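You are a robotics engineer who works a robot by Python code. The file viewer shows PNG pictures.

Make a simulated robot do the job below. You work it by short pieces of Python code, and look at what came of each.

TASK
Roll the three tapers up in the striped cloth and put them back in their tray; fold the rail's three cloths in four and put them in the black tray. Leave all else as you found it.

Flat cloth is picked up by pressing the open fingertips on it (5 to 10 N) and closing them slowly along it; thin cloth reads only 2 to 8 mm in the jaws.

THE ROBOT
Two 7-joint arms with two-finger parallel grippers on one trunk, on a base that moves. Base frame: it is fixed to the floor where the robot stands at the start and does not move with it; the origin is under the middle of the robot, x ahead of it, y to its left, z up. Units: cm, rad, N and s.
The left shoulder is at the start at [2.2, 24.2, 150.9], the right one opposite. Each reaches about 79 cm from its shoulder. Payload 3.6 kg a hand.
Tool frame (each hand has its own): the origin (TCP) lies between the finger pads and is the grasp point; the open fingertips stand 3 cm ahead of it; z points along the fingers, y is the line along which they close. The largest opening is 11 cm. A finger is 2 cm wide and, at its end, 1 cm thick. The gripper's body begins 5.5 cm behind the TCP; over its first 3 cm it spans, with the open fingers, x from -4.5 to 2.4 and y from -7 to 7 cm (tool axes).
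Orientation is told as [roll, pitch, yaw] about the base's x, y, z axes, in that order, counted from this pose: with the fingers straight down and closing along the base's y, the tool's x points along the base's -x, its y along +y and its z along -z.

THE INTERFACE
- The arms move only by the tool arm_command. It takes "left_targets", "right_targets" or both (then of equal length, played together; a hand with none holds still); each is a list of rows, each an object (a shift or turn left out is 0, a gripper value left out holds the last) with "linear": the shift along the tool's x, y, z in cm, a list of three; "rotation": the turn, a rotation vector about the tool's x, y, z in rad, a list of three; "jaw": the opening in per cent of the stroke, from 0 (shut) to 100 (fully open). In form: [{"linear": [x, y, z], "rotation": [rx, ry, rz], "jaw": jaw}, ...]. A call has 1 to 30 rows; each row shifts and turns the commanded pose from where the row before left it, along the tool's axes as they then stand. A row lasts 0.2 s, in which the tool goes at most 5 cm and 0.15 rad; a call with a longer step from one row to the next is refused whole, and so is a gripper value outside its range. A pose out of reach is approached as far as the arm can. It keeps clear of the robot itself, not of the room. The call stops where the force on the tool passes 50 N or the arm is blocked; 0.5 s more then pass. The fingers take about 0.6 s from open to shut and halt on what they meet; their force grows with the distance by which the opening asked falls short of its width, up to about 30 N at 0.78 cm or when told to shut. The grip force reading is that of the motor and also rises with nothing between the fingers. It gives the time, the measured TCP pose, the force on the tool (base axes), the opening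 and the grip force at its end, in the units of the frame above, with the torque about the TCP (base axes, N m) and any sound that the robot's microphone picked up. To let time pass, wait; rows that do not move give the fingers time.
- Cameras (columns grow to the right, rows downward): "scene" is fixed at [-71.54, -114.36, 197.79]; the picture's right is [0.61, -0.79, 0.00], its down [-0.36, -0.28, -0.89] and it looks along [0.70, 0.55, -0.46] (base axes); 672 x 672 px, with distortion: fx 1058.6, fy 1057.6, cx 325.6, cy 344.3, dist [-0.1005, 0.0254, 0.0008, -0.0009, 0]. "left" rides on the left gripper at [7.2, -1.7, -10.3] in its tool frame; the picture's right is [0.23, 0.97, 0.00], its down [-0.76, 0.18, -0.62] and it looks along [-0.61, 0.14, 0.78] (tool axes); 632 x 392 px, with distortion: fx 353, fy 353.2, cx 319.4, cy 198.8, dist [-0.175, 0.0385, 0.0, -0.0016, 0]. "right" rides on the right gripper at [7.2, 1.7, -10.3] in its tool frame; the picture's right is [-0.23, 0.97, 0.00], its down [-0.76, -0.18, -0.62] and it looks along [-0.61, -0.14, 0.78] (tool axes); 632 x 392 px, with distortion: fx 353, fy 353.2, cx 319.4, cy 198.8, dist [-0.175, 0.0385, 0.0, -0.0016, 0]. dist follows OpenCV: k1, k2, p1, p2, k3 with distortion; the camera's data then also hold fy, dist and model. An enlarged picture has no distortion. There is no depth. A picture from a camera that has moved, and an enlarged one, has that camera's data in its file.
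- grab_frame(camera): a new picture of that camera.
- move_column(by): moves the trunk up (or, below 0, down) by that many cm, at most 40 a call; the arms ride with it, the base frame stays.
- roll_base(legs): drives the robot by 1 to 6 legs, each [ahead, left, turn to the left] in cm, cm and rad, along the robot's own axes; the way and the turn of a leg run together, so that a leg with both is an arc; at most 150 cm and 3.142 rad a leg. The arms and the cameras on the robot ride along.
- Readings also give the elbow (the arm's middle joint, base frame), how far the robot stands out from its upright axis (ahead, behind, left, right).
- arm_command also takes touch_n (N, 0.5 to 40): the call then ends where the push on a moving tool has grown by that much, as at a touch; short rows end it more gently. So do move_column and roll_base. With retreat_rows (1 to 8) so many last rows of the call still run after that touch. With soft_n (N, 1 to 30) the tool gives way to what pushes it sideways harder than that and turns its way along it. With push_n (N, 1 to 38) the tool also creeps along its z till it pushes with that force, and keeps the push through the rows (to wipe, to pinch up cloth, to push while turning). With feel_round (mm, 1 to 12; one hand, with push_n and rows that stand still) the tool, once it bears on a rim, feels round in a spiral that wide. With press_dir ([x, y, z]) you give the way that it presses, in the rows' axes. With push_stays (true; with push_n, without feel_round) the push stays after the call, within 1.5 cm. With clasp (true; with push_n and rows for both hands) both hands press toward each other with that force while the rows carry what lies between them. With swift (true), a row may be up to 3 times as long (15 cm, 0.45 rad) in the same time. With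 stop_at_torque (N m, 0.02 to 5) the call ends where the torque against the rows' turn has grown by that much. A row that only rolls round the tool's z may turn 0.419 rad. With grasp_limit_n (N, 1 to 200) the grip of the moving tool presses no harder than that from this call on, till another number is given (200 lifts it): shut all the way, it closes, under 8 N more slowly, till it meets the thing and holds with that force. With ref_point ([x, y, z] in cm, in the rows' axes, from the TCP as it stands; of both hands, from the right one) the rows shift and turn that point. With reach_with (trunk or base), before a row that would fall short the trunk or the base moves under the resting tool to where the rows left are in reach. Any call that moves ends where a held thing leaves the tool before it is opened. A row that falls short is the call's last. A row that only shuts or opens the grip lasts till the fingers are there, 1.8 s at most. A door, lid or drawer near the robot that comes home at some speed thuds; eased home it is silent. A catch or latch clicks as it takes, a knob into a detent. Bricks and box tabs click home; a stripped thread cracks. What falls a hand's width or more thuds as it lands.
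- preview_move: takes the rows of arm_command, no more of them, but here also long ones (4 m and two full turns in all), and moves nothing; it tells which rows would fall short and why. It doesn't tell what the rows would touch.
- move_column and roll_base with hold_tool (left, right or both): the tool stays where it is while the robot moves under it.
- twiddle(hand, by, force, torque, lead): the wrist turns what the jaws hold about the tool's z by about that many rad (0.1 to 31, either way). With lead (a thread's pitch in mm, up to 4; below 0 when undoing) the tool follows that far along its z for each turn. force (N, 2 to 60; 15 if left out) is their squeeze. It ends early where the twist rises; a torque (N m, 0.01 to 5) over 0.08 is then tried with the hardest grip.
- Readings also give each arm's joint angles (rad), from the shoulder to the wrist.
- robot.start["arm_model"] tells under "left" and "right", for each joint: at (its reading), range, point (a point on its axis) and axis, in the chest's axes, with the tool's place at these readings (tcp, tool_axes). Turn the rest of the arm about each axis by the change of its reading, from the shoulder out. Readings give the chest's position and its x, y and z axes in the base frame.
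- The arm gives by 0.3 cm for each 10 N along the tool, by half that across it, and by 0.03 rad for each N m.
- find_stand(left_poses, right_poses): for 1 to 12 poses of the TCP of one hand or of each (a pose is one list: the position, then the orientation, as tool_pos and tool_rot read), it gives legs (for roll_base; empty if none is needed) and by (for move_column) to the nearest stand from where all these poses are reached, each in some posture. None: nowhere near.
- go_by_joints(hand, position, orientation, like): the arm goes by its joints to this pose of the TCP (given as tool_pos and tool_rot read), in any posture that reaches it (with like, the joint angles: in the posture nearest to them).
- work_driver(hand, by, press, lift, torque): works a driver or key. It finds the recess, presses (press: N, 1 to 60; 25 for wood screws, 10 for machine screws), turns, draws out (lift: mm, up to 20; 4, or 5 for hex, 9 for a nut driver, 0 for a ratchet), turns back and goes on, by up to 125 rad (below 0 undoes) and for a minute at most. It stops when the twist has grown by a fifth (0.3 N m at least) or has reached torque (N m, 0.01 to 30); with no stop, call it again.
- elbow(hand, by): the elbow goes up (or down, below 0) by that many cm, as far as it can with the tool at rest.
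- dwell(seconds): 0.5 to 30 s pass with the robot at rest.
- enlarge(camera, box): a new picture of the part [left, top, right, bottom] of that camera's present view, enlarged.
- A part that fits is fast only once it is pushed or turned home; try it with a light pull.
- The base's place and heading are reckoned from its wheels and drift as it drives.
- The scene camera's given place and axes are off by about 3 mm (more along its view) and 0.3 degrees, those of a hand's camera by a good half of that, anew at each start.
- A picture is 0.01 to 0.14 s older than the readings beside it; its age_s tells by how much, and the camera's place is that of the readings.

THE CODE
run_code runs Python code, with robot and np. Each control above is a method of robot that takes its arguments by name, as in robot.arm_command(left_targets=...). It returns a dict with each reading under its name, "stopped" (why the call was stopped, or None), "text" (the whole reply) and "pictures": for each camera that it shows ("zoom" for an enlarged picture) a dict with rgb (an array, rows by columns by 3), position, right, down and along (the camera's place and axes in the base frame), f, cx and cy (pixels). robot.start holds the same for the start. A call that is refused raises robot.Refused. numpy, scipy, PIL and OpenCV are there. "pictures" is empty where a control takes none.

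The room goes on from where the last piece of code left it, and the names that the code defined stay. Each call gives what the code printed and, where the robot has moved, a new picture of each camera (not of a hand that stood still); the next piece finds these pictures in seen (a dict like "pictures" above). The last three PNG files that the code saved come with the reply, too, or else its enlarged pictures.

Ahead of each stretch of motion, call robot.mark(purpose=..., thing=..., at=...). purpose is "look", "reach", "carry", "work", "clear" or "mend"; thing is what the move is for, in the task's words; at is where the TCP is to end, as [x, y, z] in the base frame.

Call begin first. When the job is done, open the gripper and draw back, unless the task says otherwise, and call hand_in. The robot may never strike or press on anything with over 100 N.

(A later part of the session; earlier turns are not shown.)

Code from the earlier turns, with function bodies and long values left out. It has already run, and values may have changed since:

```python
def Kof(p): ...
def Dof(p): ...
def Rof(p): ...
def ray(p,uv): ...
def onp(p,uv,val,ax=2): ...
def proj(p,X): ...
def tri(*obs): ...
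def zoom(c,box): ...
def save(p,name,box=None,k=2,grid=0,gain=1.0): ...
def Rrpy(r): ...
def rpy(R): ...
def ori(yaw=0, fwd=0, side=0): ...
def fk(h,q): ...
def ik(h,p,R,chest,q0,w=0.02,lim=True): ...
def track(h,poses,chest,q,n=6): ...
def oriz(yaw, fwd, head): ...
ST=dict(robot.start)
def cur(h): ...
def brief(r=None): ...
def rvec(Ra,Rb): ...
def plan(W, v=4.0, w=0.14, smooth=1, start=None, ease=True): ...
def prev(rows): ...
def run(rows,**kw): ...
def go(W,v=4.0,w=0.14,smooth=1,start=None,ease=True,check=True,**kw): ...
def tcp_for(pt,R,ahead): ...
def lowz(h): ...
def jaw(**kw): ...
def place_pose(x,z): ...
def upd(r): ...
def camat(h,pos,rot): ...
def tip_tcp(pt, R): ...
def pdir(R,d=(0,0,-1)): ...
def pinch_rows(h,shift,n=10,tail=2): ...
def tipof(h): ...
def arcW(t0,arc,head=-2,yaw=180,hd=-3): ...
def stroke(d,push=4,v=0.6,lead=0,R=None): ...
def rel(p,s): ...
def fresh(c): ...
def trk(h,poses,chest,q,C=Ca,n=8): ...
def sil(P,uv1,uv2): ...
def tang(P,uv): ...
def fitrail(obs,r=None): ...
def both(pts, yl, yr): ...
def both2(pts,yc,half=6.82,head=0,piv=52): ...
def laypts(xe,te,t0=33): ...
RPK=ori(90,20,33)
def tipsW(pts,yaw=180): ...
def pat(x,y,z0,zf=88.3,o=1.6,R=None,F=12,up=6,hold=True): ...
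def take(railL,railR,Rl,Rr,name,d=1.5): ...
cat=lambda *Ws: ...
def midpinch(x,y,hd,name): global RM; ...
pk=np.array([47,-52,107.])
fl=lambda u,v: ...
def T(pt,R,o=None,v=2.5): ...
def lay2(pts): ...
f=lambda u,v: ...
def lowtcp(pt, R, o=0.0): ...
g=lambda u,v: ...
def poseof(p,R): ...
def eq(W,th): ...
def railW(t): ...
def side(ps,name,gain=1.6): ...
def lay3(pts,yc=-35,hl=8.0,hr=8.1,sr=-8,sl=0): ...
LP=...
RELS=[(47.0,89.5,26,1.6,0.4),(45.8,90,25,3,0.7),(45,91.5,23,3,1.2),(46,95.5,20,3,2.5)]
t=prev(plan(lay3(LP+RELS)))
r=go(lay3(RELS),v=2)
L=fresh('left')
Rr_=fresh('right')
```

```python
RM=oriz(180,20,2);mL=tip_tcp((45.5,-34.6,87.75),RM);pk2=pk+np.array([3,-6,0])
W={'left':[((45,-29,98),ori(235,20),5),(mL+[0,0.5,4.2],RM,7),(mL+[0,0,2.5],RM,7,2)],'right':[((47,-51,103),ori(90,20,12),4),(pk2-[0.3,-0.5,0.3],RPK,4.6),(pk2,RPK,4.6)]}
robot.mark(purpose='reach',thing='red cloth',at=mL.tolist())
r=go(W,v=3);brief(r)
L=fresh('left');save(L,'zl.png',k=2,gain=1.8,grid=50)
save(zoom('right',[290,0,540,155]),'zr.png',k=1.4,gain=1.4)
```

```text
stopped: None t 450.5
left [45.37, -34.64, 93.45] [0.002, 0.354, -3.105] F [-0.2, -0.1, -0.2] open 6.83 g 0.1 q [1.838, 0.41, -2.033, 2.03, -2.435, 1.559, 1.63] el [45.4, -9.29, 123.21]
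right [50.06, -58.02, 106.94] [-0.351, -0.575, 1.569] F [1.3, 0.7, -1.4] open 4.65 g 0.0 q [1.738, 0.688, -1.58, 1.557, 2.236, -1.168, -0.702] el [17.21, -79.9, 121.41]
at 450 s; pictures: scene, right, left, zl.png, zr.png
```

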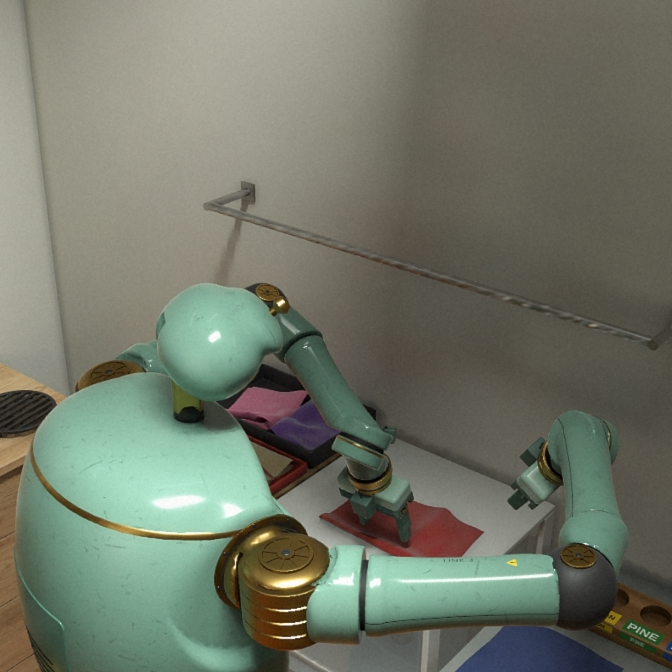

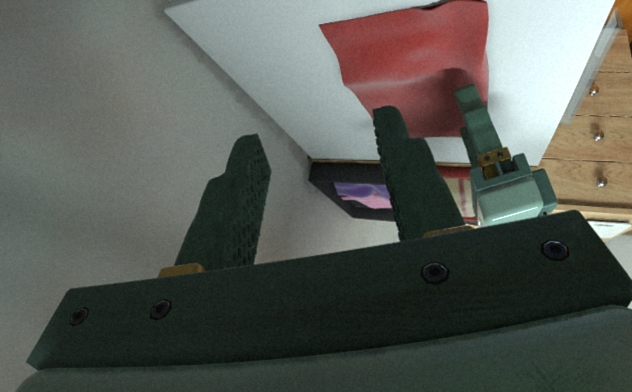

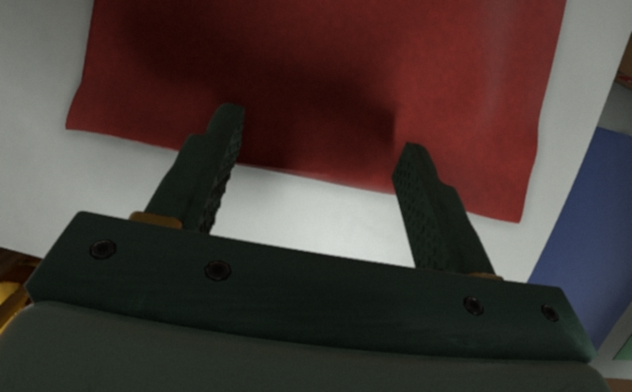

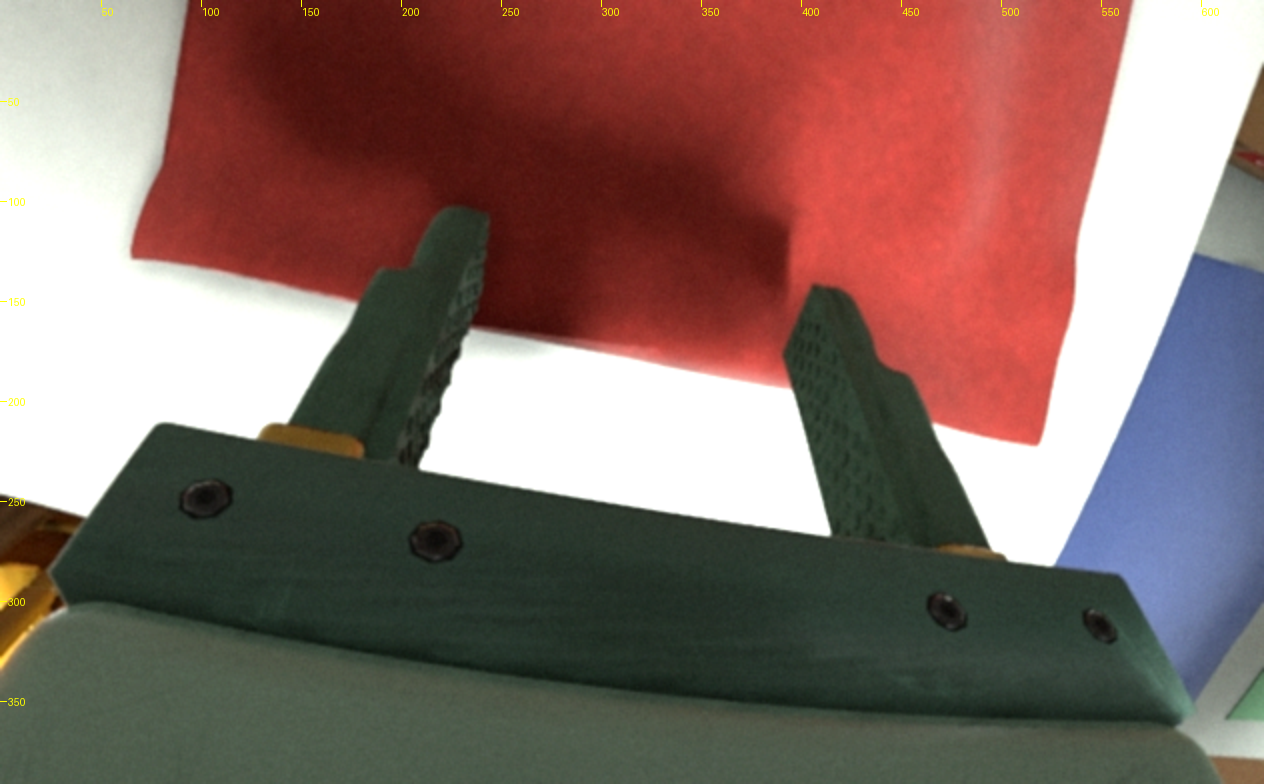

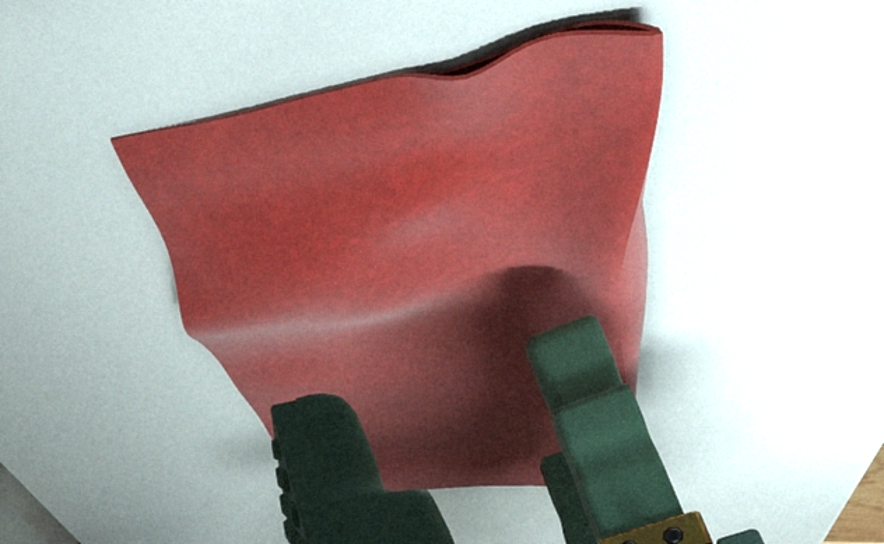

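```python
for n,uv in dict(lc=(66,128),l1=(82,75),l2=(94,0),rc=(519,221),r1=(538,125),r2=(566,0),mid=(305,176)).items(): print(n,onp(L,uv,87.85).round(2),onp(L,uv,88.6).round(2))
save(zoom('scene',[320,470,500,590]),'zs.png',k=1.4,gain=1.5)
```

```text
lc [ 43.86 -21.9   87.85] [ 44.06 -22.36  88.6 ]
l1 [ 46.7  -22.55  87.85] [ 46.78 -22.98  88.6 ]
l2 [ 50.36 -22.68  87.85] [ 50.29 -23.1   88.6 ]
rc [ 44.36 -48.11  87.85] [ 44.54 -47.46  88.6 ]
r1 [ 50.11 -46.83  87.85] [ 50.04 -46.24  88.6 ]
r2 [ 57.1  -46.06  87.85] [ 56.74 -45.5   88.6 ]
mid [ 44.07 -34.67  87.85] [ 44.26 -34.59  88.6 ]
at 450 s; pictures: zs.png
```

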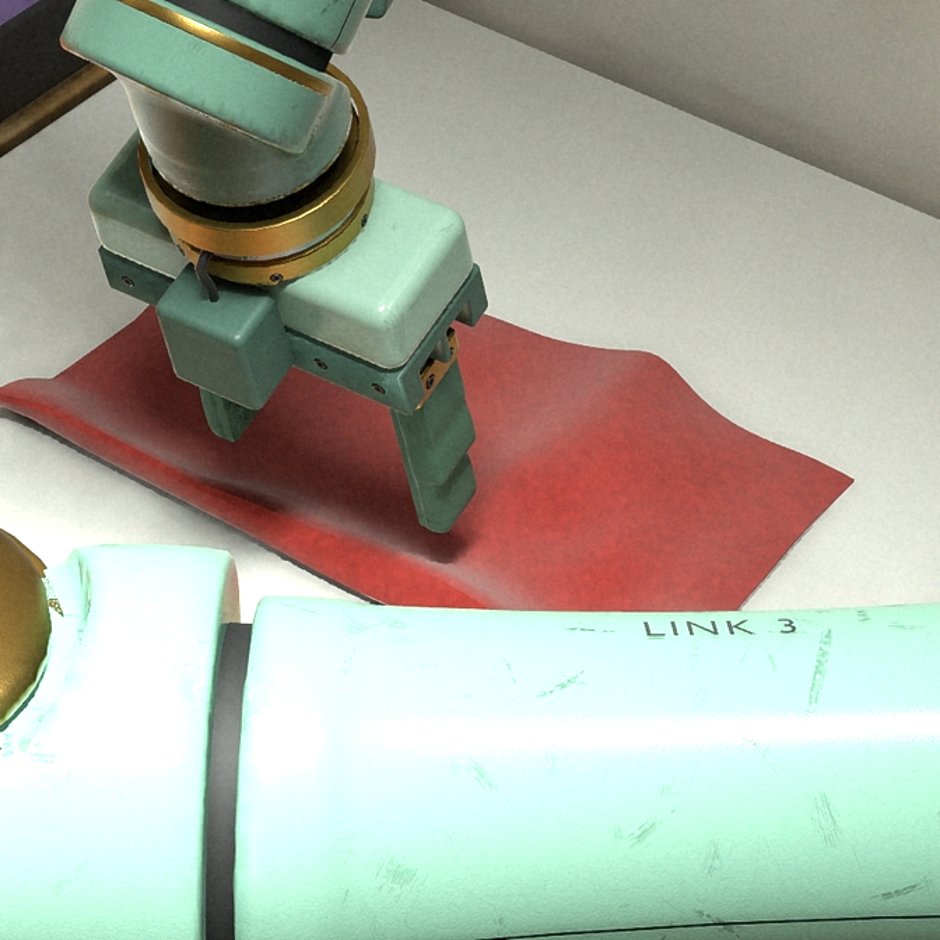

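```python
mL=tip_tcp((45.3,-34.28,87.75),RM)
r=go({'left':[(mL+[0,0,0.6],RM,7,1.2)]},v=1.2)
r=upd(robot.arm_command(left_targets=[{'linear':[0,0,0]}]*4,push_n=7,press_dir=pdir(RM)));print(ST['left_force'],lowz('left'),tipof('left'))
assert ST['left_force'][2]>4
robot.mark(purpose='work',thing='red cloth',at=mL.tolist())
r=upd(robot.arm_command(left_targets=pinch_rows('left',[0,0,0],n=12,tail=2),push_n=7,press_dir=pdir(RM),grasp_limit_n=20));brief(r)
save(zoom('right',[290,0,540,155]),'zr.png',k=1.4,gain=1.4)
L=fresh('left');save(L,'zl.png',k=2,gain=2.0,grid=50)
save(zoom('scene',[320,470,500,590]),'zs.png',k=1.4,gain=1.5)
```

```text
[0.0, 1.5, 7.1] 87.8002281861871 [ 45.35 -34.32  87.83]
stopped: None t 458.0
left [45.24, -34.34, 90.96] [0.003, 0.351, -3.107] F [-0.7, -0.9, 6.5] open 0.35 g 17.4 q [1.78, 0.41, -2.058, 2.012, -2.489, 1.529, 1.655] el [45.5, -9.3, 121.52]
right [50.0, -58.02, 106.95] [-0.351, -0.574, 1.567] F [1.2, 0.5, -1.3] open 4.65 g 0.0 q [1.738, 0.688, -1.58, 1.559, 2.234, -1.168, -0.7] el [17.21, -79.9, 121.41]
at 458 s; pictures: scene, left, zr.png, zl.png, zs.png
```

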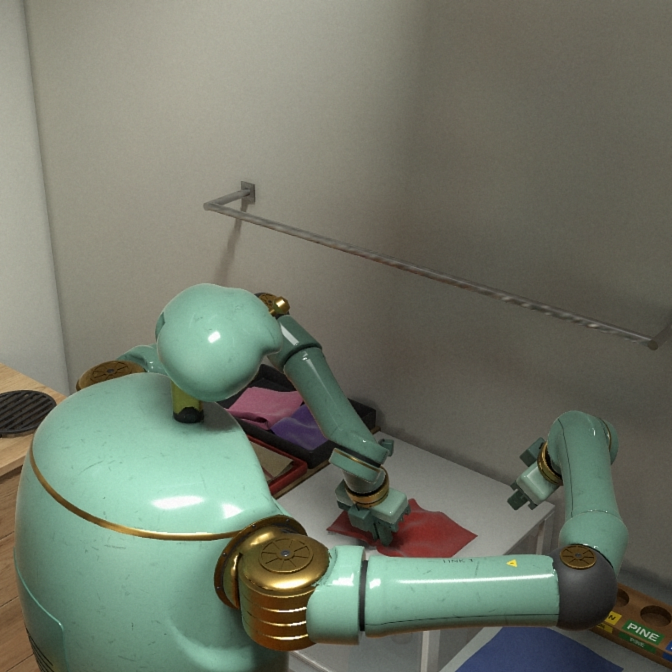

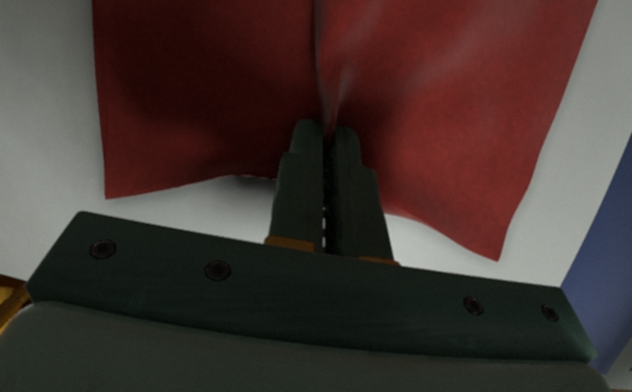

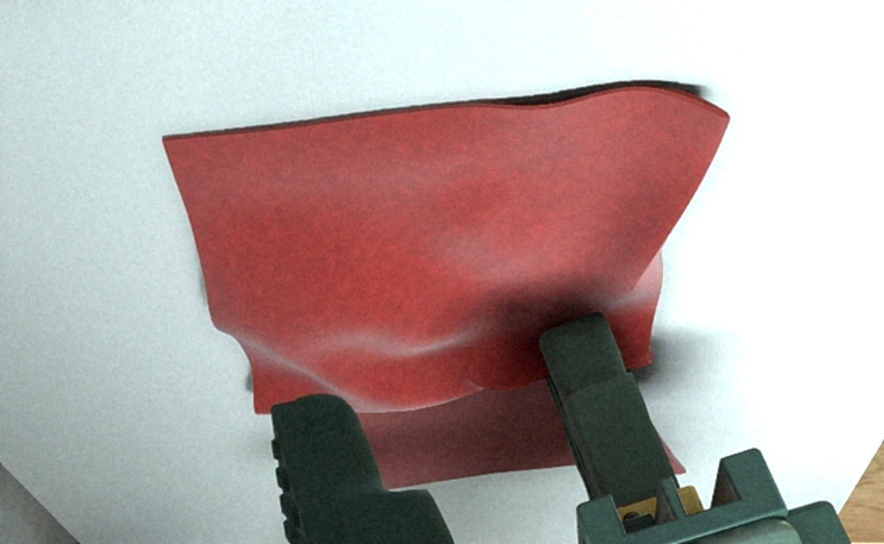

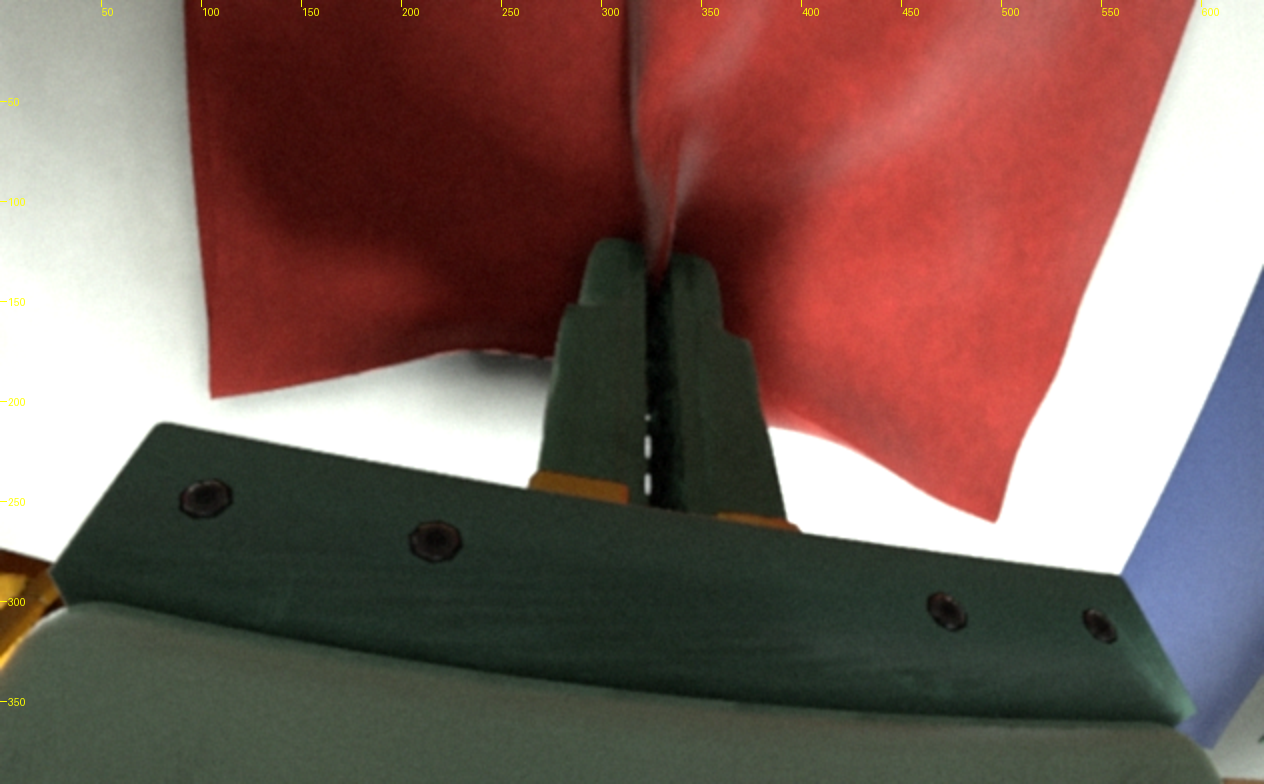

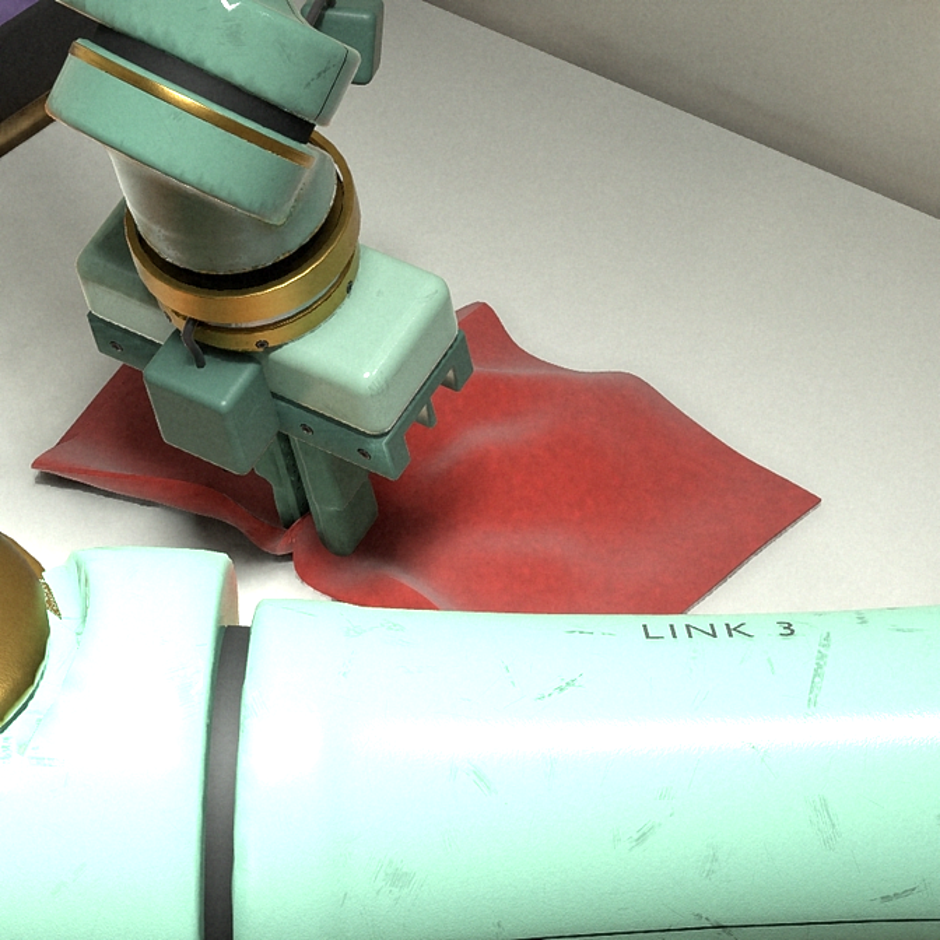

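```python
save(zoom('scene',[355,515,425,565]),'zs.png',k=1.4,gain=1.8)
save(zoom('left',[240,0,440,230]),'zl.png',k=1.6,gain=3.0)
save(zoom('right',[380,50,500,125]),'zr.png',k=1.4,gain=1.8)
for n,uv in dict(lc=(105,198),l2=(92,0),rc=(498,261),r2=(597,0),r1=(560,100)).items(): print(n,onp(L,uv,87.85).round(2),onp(L,uv,88.6).round(2))
for uv in [(320,0),(322,70),(328,120)]: print(uv,[onp(L,uv,z).round(1).tolist() for z in (89.5,90.8)])
```

```text
lc [ 41.54 -25.24  87.85] [ 41.88 -25.6   88.6 ]
l2 [ 50.01 -23.75  87.85] [ 49.94 -24.18  88.6 ]
rc [ 42.35 -45.48  87.85] [ 42.65 -44.84  88.6 ]
r2 [ 56.44 -45.65  87.85] [ 56.06 -45.    88.6 ]
r1 [ 51.28 -45.38  87.85] [ 51.15 -44.74  88.6 ]
(320, 0) [[51.6, -32.9, 89.5], [51.3, -32.9, 90.8]]
(322, 70) [[49.1, -33.6, 89.5], [49.1, -33.5, 90.8]]
(328, 120) [[47.4, -34.3, 89.5], [47.5, -34.1, 90.8]]
at 458 s; pictures: zs.png, zl.png, zr.png
```

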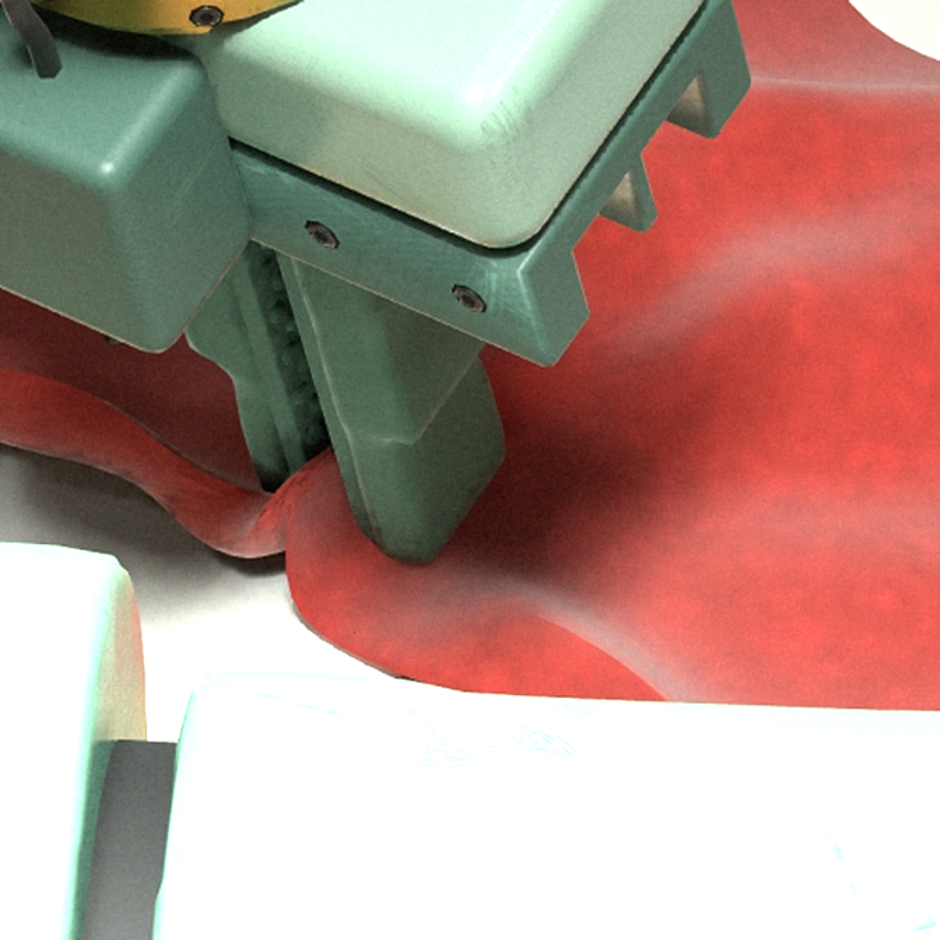

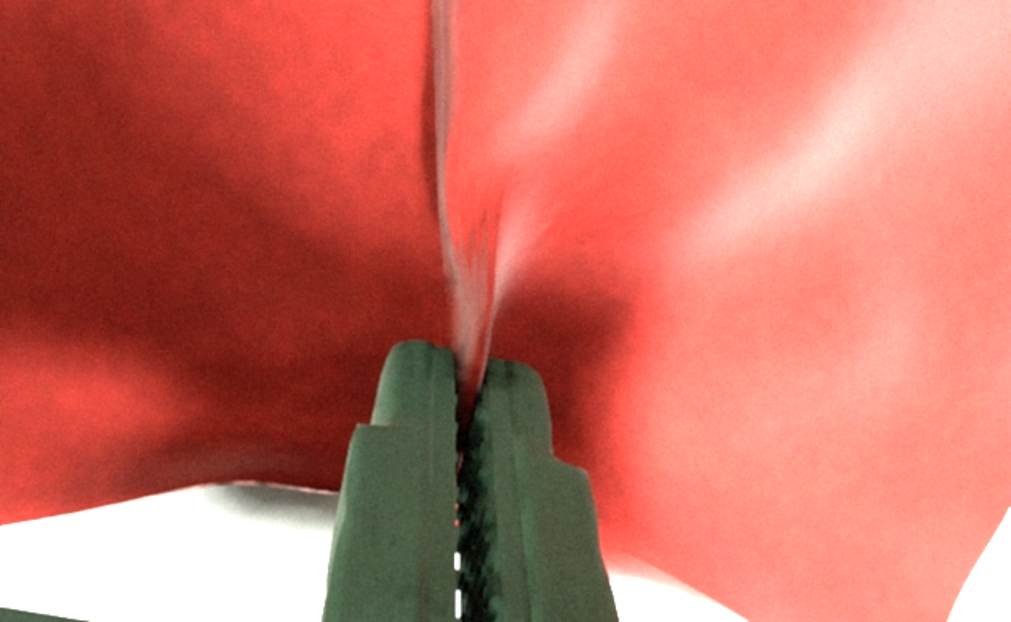

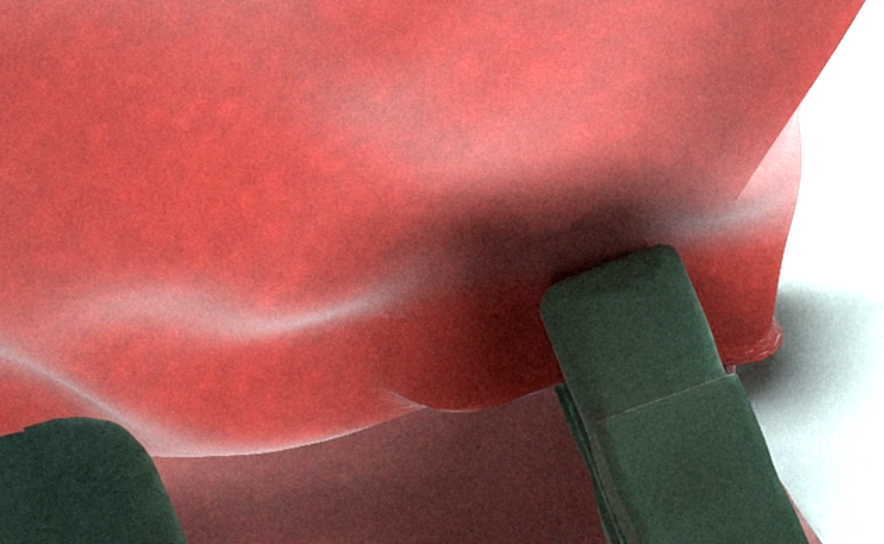

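```python
p,R=cur('left');RM=oriz(180,20,4);mL=tip_tcp((51.0,-34.05,87.75),RM)
W={'left':[(p+[0,0,0.5],R,None,0.5),(p+[0,0,1.2],R,3.5,0.4),(p+[1.5,0.1,2.6],RM,6.4,1.5),(mL+[-0.5,0,2.6],RM,6.8,2),(mL+[0,0,0.7],RM,6.8,1.5)]}
robot.mark(purpose='reach',thing='red cloth',at=mL.tolist())
r=go(W,v=2)
r=upd(robot.arm_command(left_targets=[{'linear':[0,0,0]}]*4,push_n=8,press_dir=pdir(RM)));brief(r);print(ST['left_torque'],lowz('left'),tipof('left'))
save(zoom('right',[290,0,540,155]),'zr.png',k=1.4,gain=1.4)
L=fresh('left');save(L,'zl.png',k=2,gain=2.0,grid=50)
save(zoom('scene',[320,470,500,590]),'zs.png',k=1.4,gain=1.5)
```

```text
stopped: None t 461.2
left [50.95, -34.07, 90.91] [-0.002, 0.347, -3.07] F [-0.4, 0.9, 9.2] open 6.61 g 0.7 q [1.765, 0.442, -2.033, 1.831, -2.41, 1.468, 1.504] el [45.48, -8.4, 121.09]
right [50.02, -58.01, 106.96] [-0.351, -0.574, 1.567] F [1.1, 0.6, -1.5] open 4.65 g 0.0 q [1.738, 0.688, -1.58, 1.557, 2.234, -1.166, -0.7] el [17.21, -79.9, 121.41]
[-0.01, 0.0, 0.0] 87.74063914491722 [ 51.03 -34.06  87.75]
at 461 s; pictures: scene, left, zr.png, zl.png, zs.png
```

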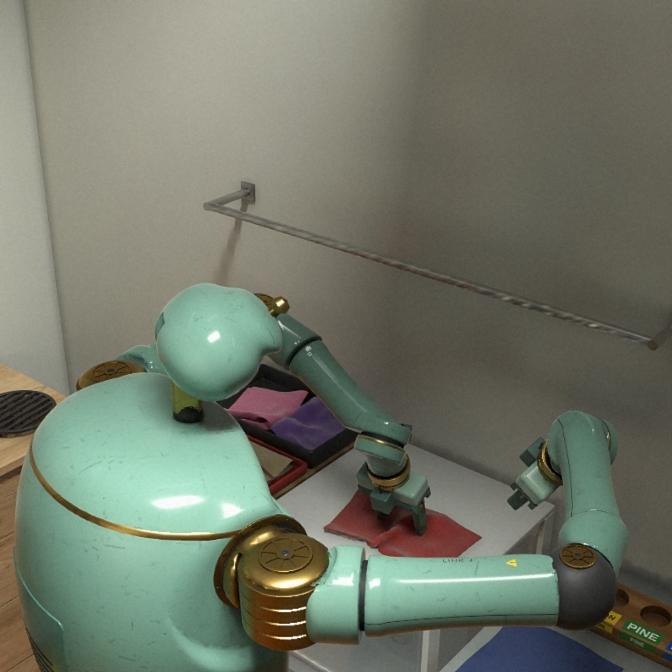

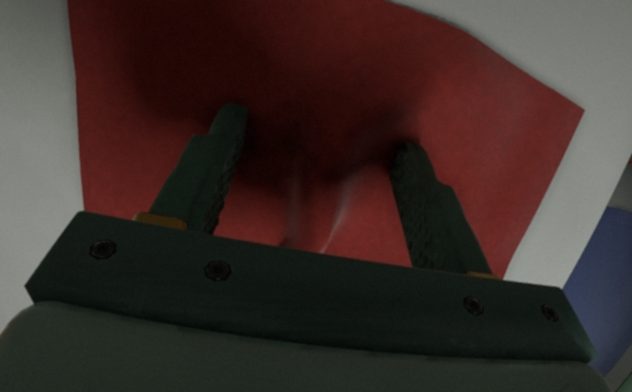

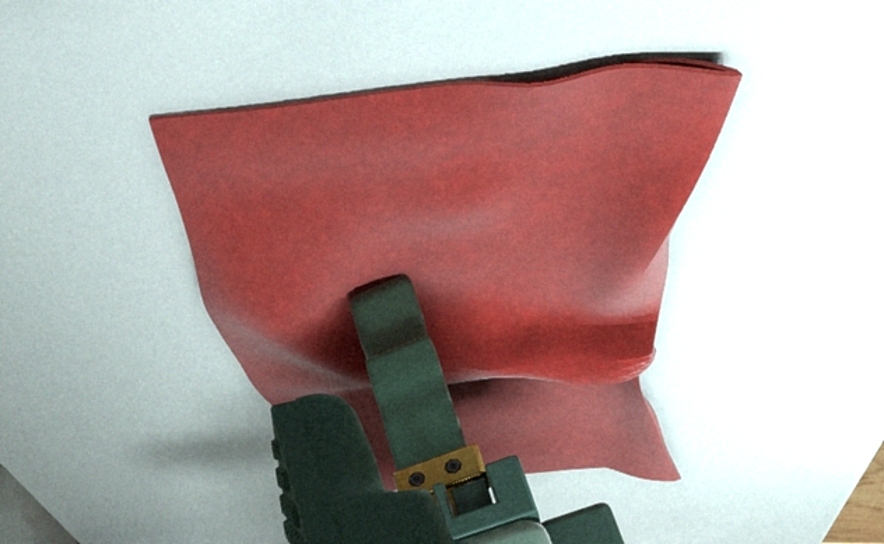

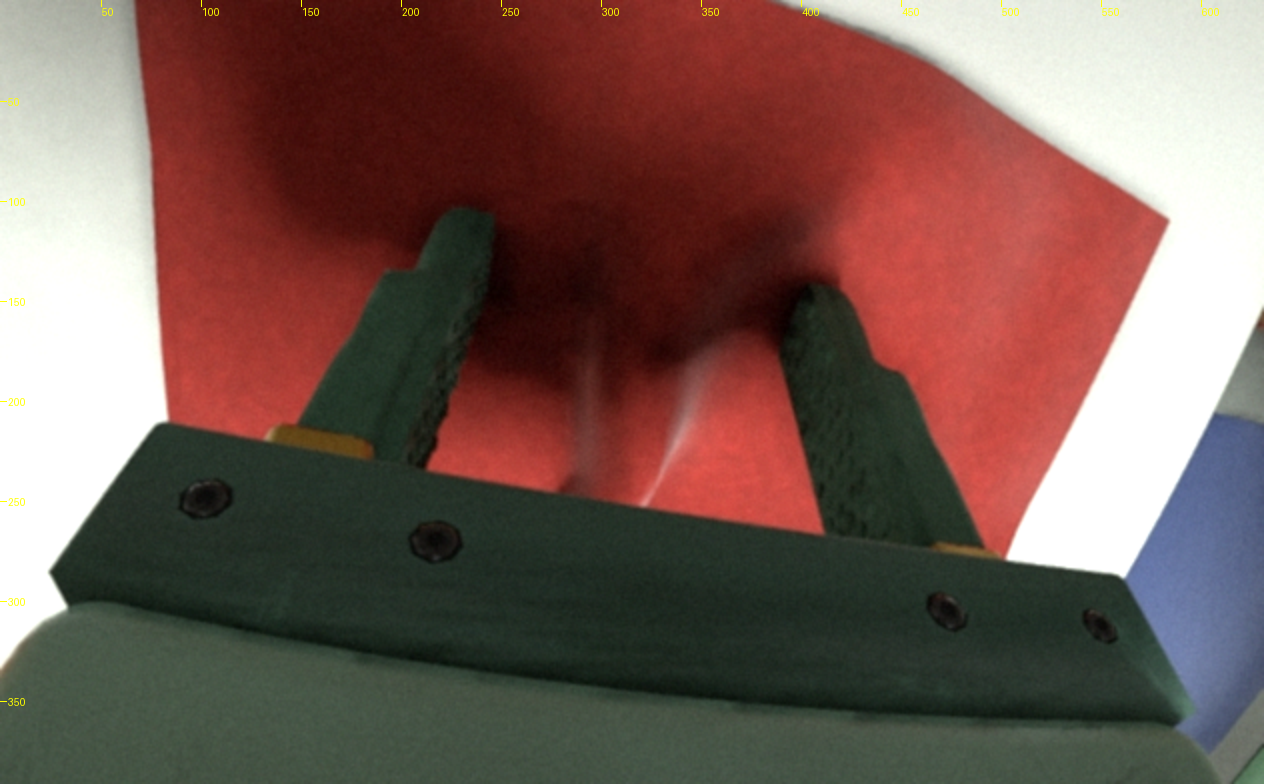

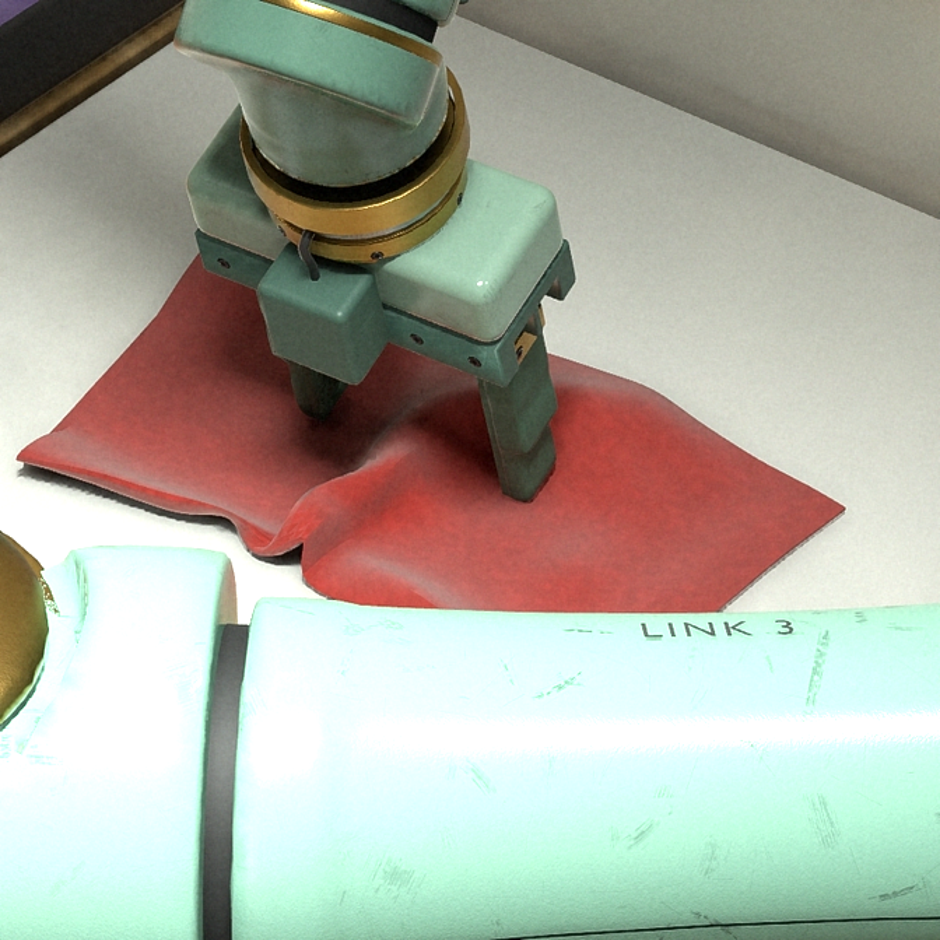

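```python
for uv in [(75,100),(80,170),(83,208),(583,109),(540,200),(505,272)]: print(uv,onp(L,uv,87.85).round(2))
robot.mark(purpose='work',thing='red cloth',at=mL.tolist())
r=upd(robot.arm_command(left_targets=pinch_rows('left',[0,0,0],n=13,tail=2),push_n=8,press_dir=pdir(RM),grasp_limit_n=18));brief(r)
save(zoom('right',[290,0,540,155]),'zr.png',k=1.4,gain=1.4)
L=fresh('left');save(L,'zl.png',k=2,gain=2.0,grid=50)
save(zoom('scene',[320,470,500,590]),'zs.png',k=1.4,gain=1.5)
```

```text
(75, 100) [ 51.03 -23.18  87.85]
(80, 170) [ 47.92 -23.75  87.85]
(83, 208) [ 46.07 -24.03  87.85]
(583, 109) [ 57.47 -46.34  87.85]
(540, 200) [ 52.36 -46.04  87.85]
(505, 272) [ 47.96 -46.01  87.85]
stopped: None t 467.1
left [50.94, -34.12, 90.91] [-0.002, 0.345, -3.075] F [0.4, -0.2, 7.8] open 0.42 g 17.9 q [1.765, 0.443, -2.032, 1.831, -2.41, 1.466, 1.499] el [45.48, -8.4, 121.09]
right [49.99, -58.04, 106.95] [-0.351, -0.574, 1.569] F [1.0, 0.6, -1.4] open 4.65 g 0.0 q [1.738, 0.688, -1.58, 1.559, 2.234, -1.168, -0.7] el [17.21, -79.9, 121.41]
at 467 s; pictures: scene, left, zr.png, zl.png, zs.png
```

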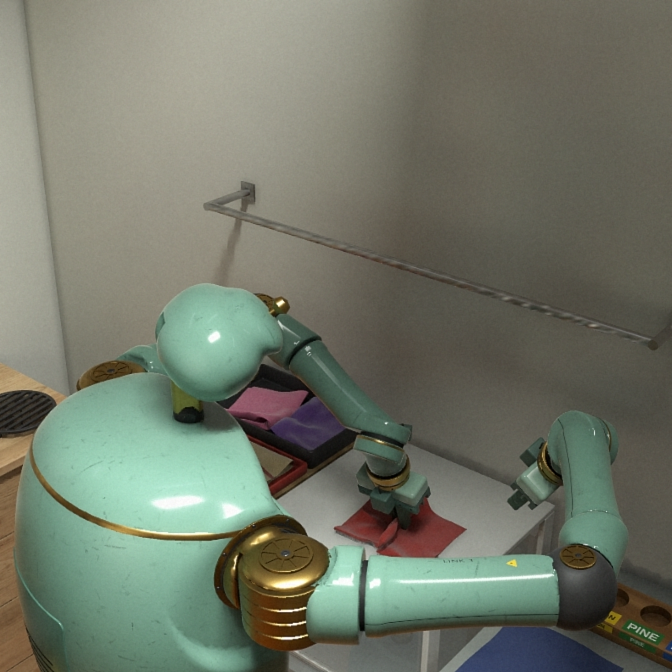

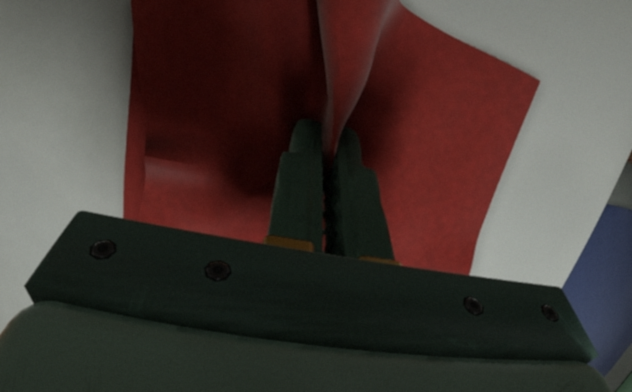

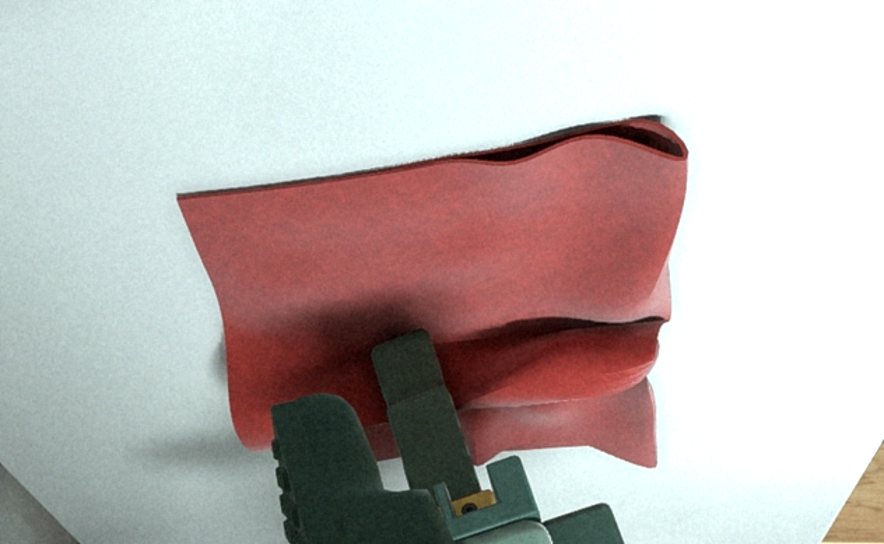

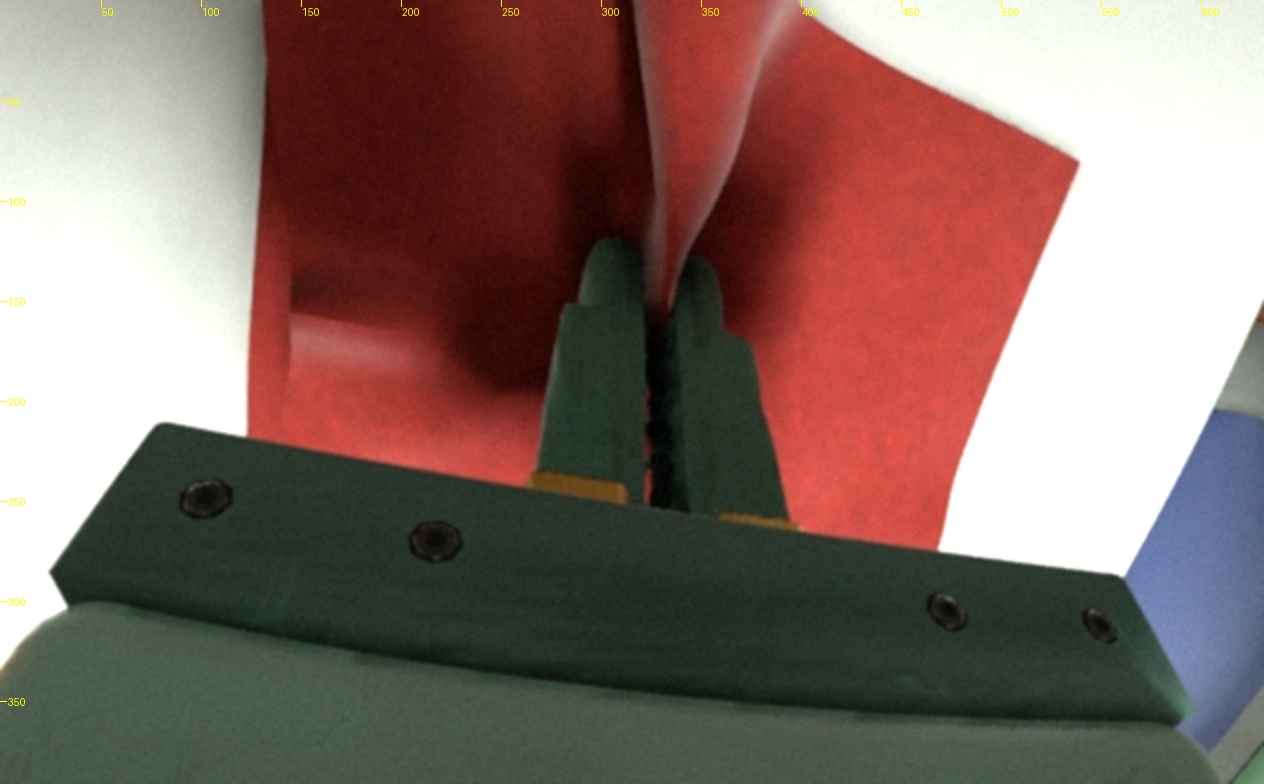

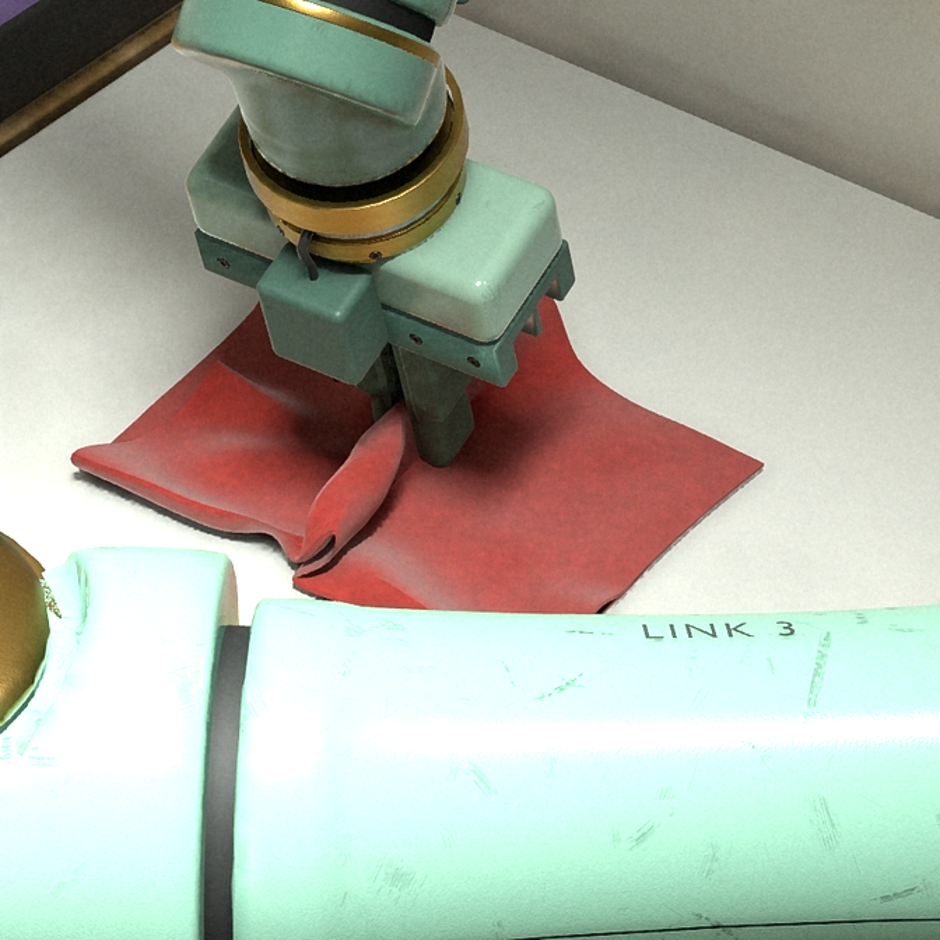

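```python
p,R=cur('left');p0=p.copy()
robot.mark(purpose='carry',thing='red cloth',at=[65,0,94])
r=go({'left':[(p+[0,0,5],RM,None,0.7)]});brief(r)
save(zoom('right',[290,0,560,168]),'zr.png',k=1.4,gain=1.4)
L=fresh('left');save(L,'zl.png',k=1.4,gain=2.0)
save(zoom('scene',[320,460,500,590]),'zs.png',k=1.4,gain=1.5)
```

```text
stopped: None t 469.2
left [50.9, -34.07, 95.58] [-0.002, 0.349, -3.07] F [-0.3, 0.1, 0.1] open 0.42 g 18.0 q [1.861, 0.468, -1.993, 1.885, -2.344, 1.539, 1.452] el [45.3, -7.6, 123.89]
right [50.06, -57.99, 106.93] [-0.351, -0.574, 1.567] F [1.0, 0.5, -1.5] open 4.65 g 0.1 q [1.738, 0.688, -1.58, 1.559, 2.236, -1.168, -0.7] el [17.21, -79.9, 121.41]
at 469 s; pictures: scene, left, zr.png, zl.png, zs.png
```

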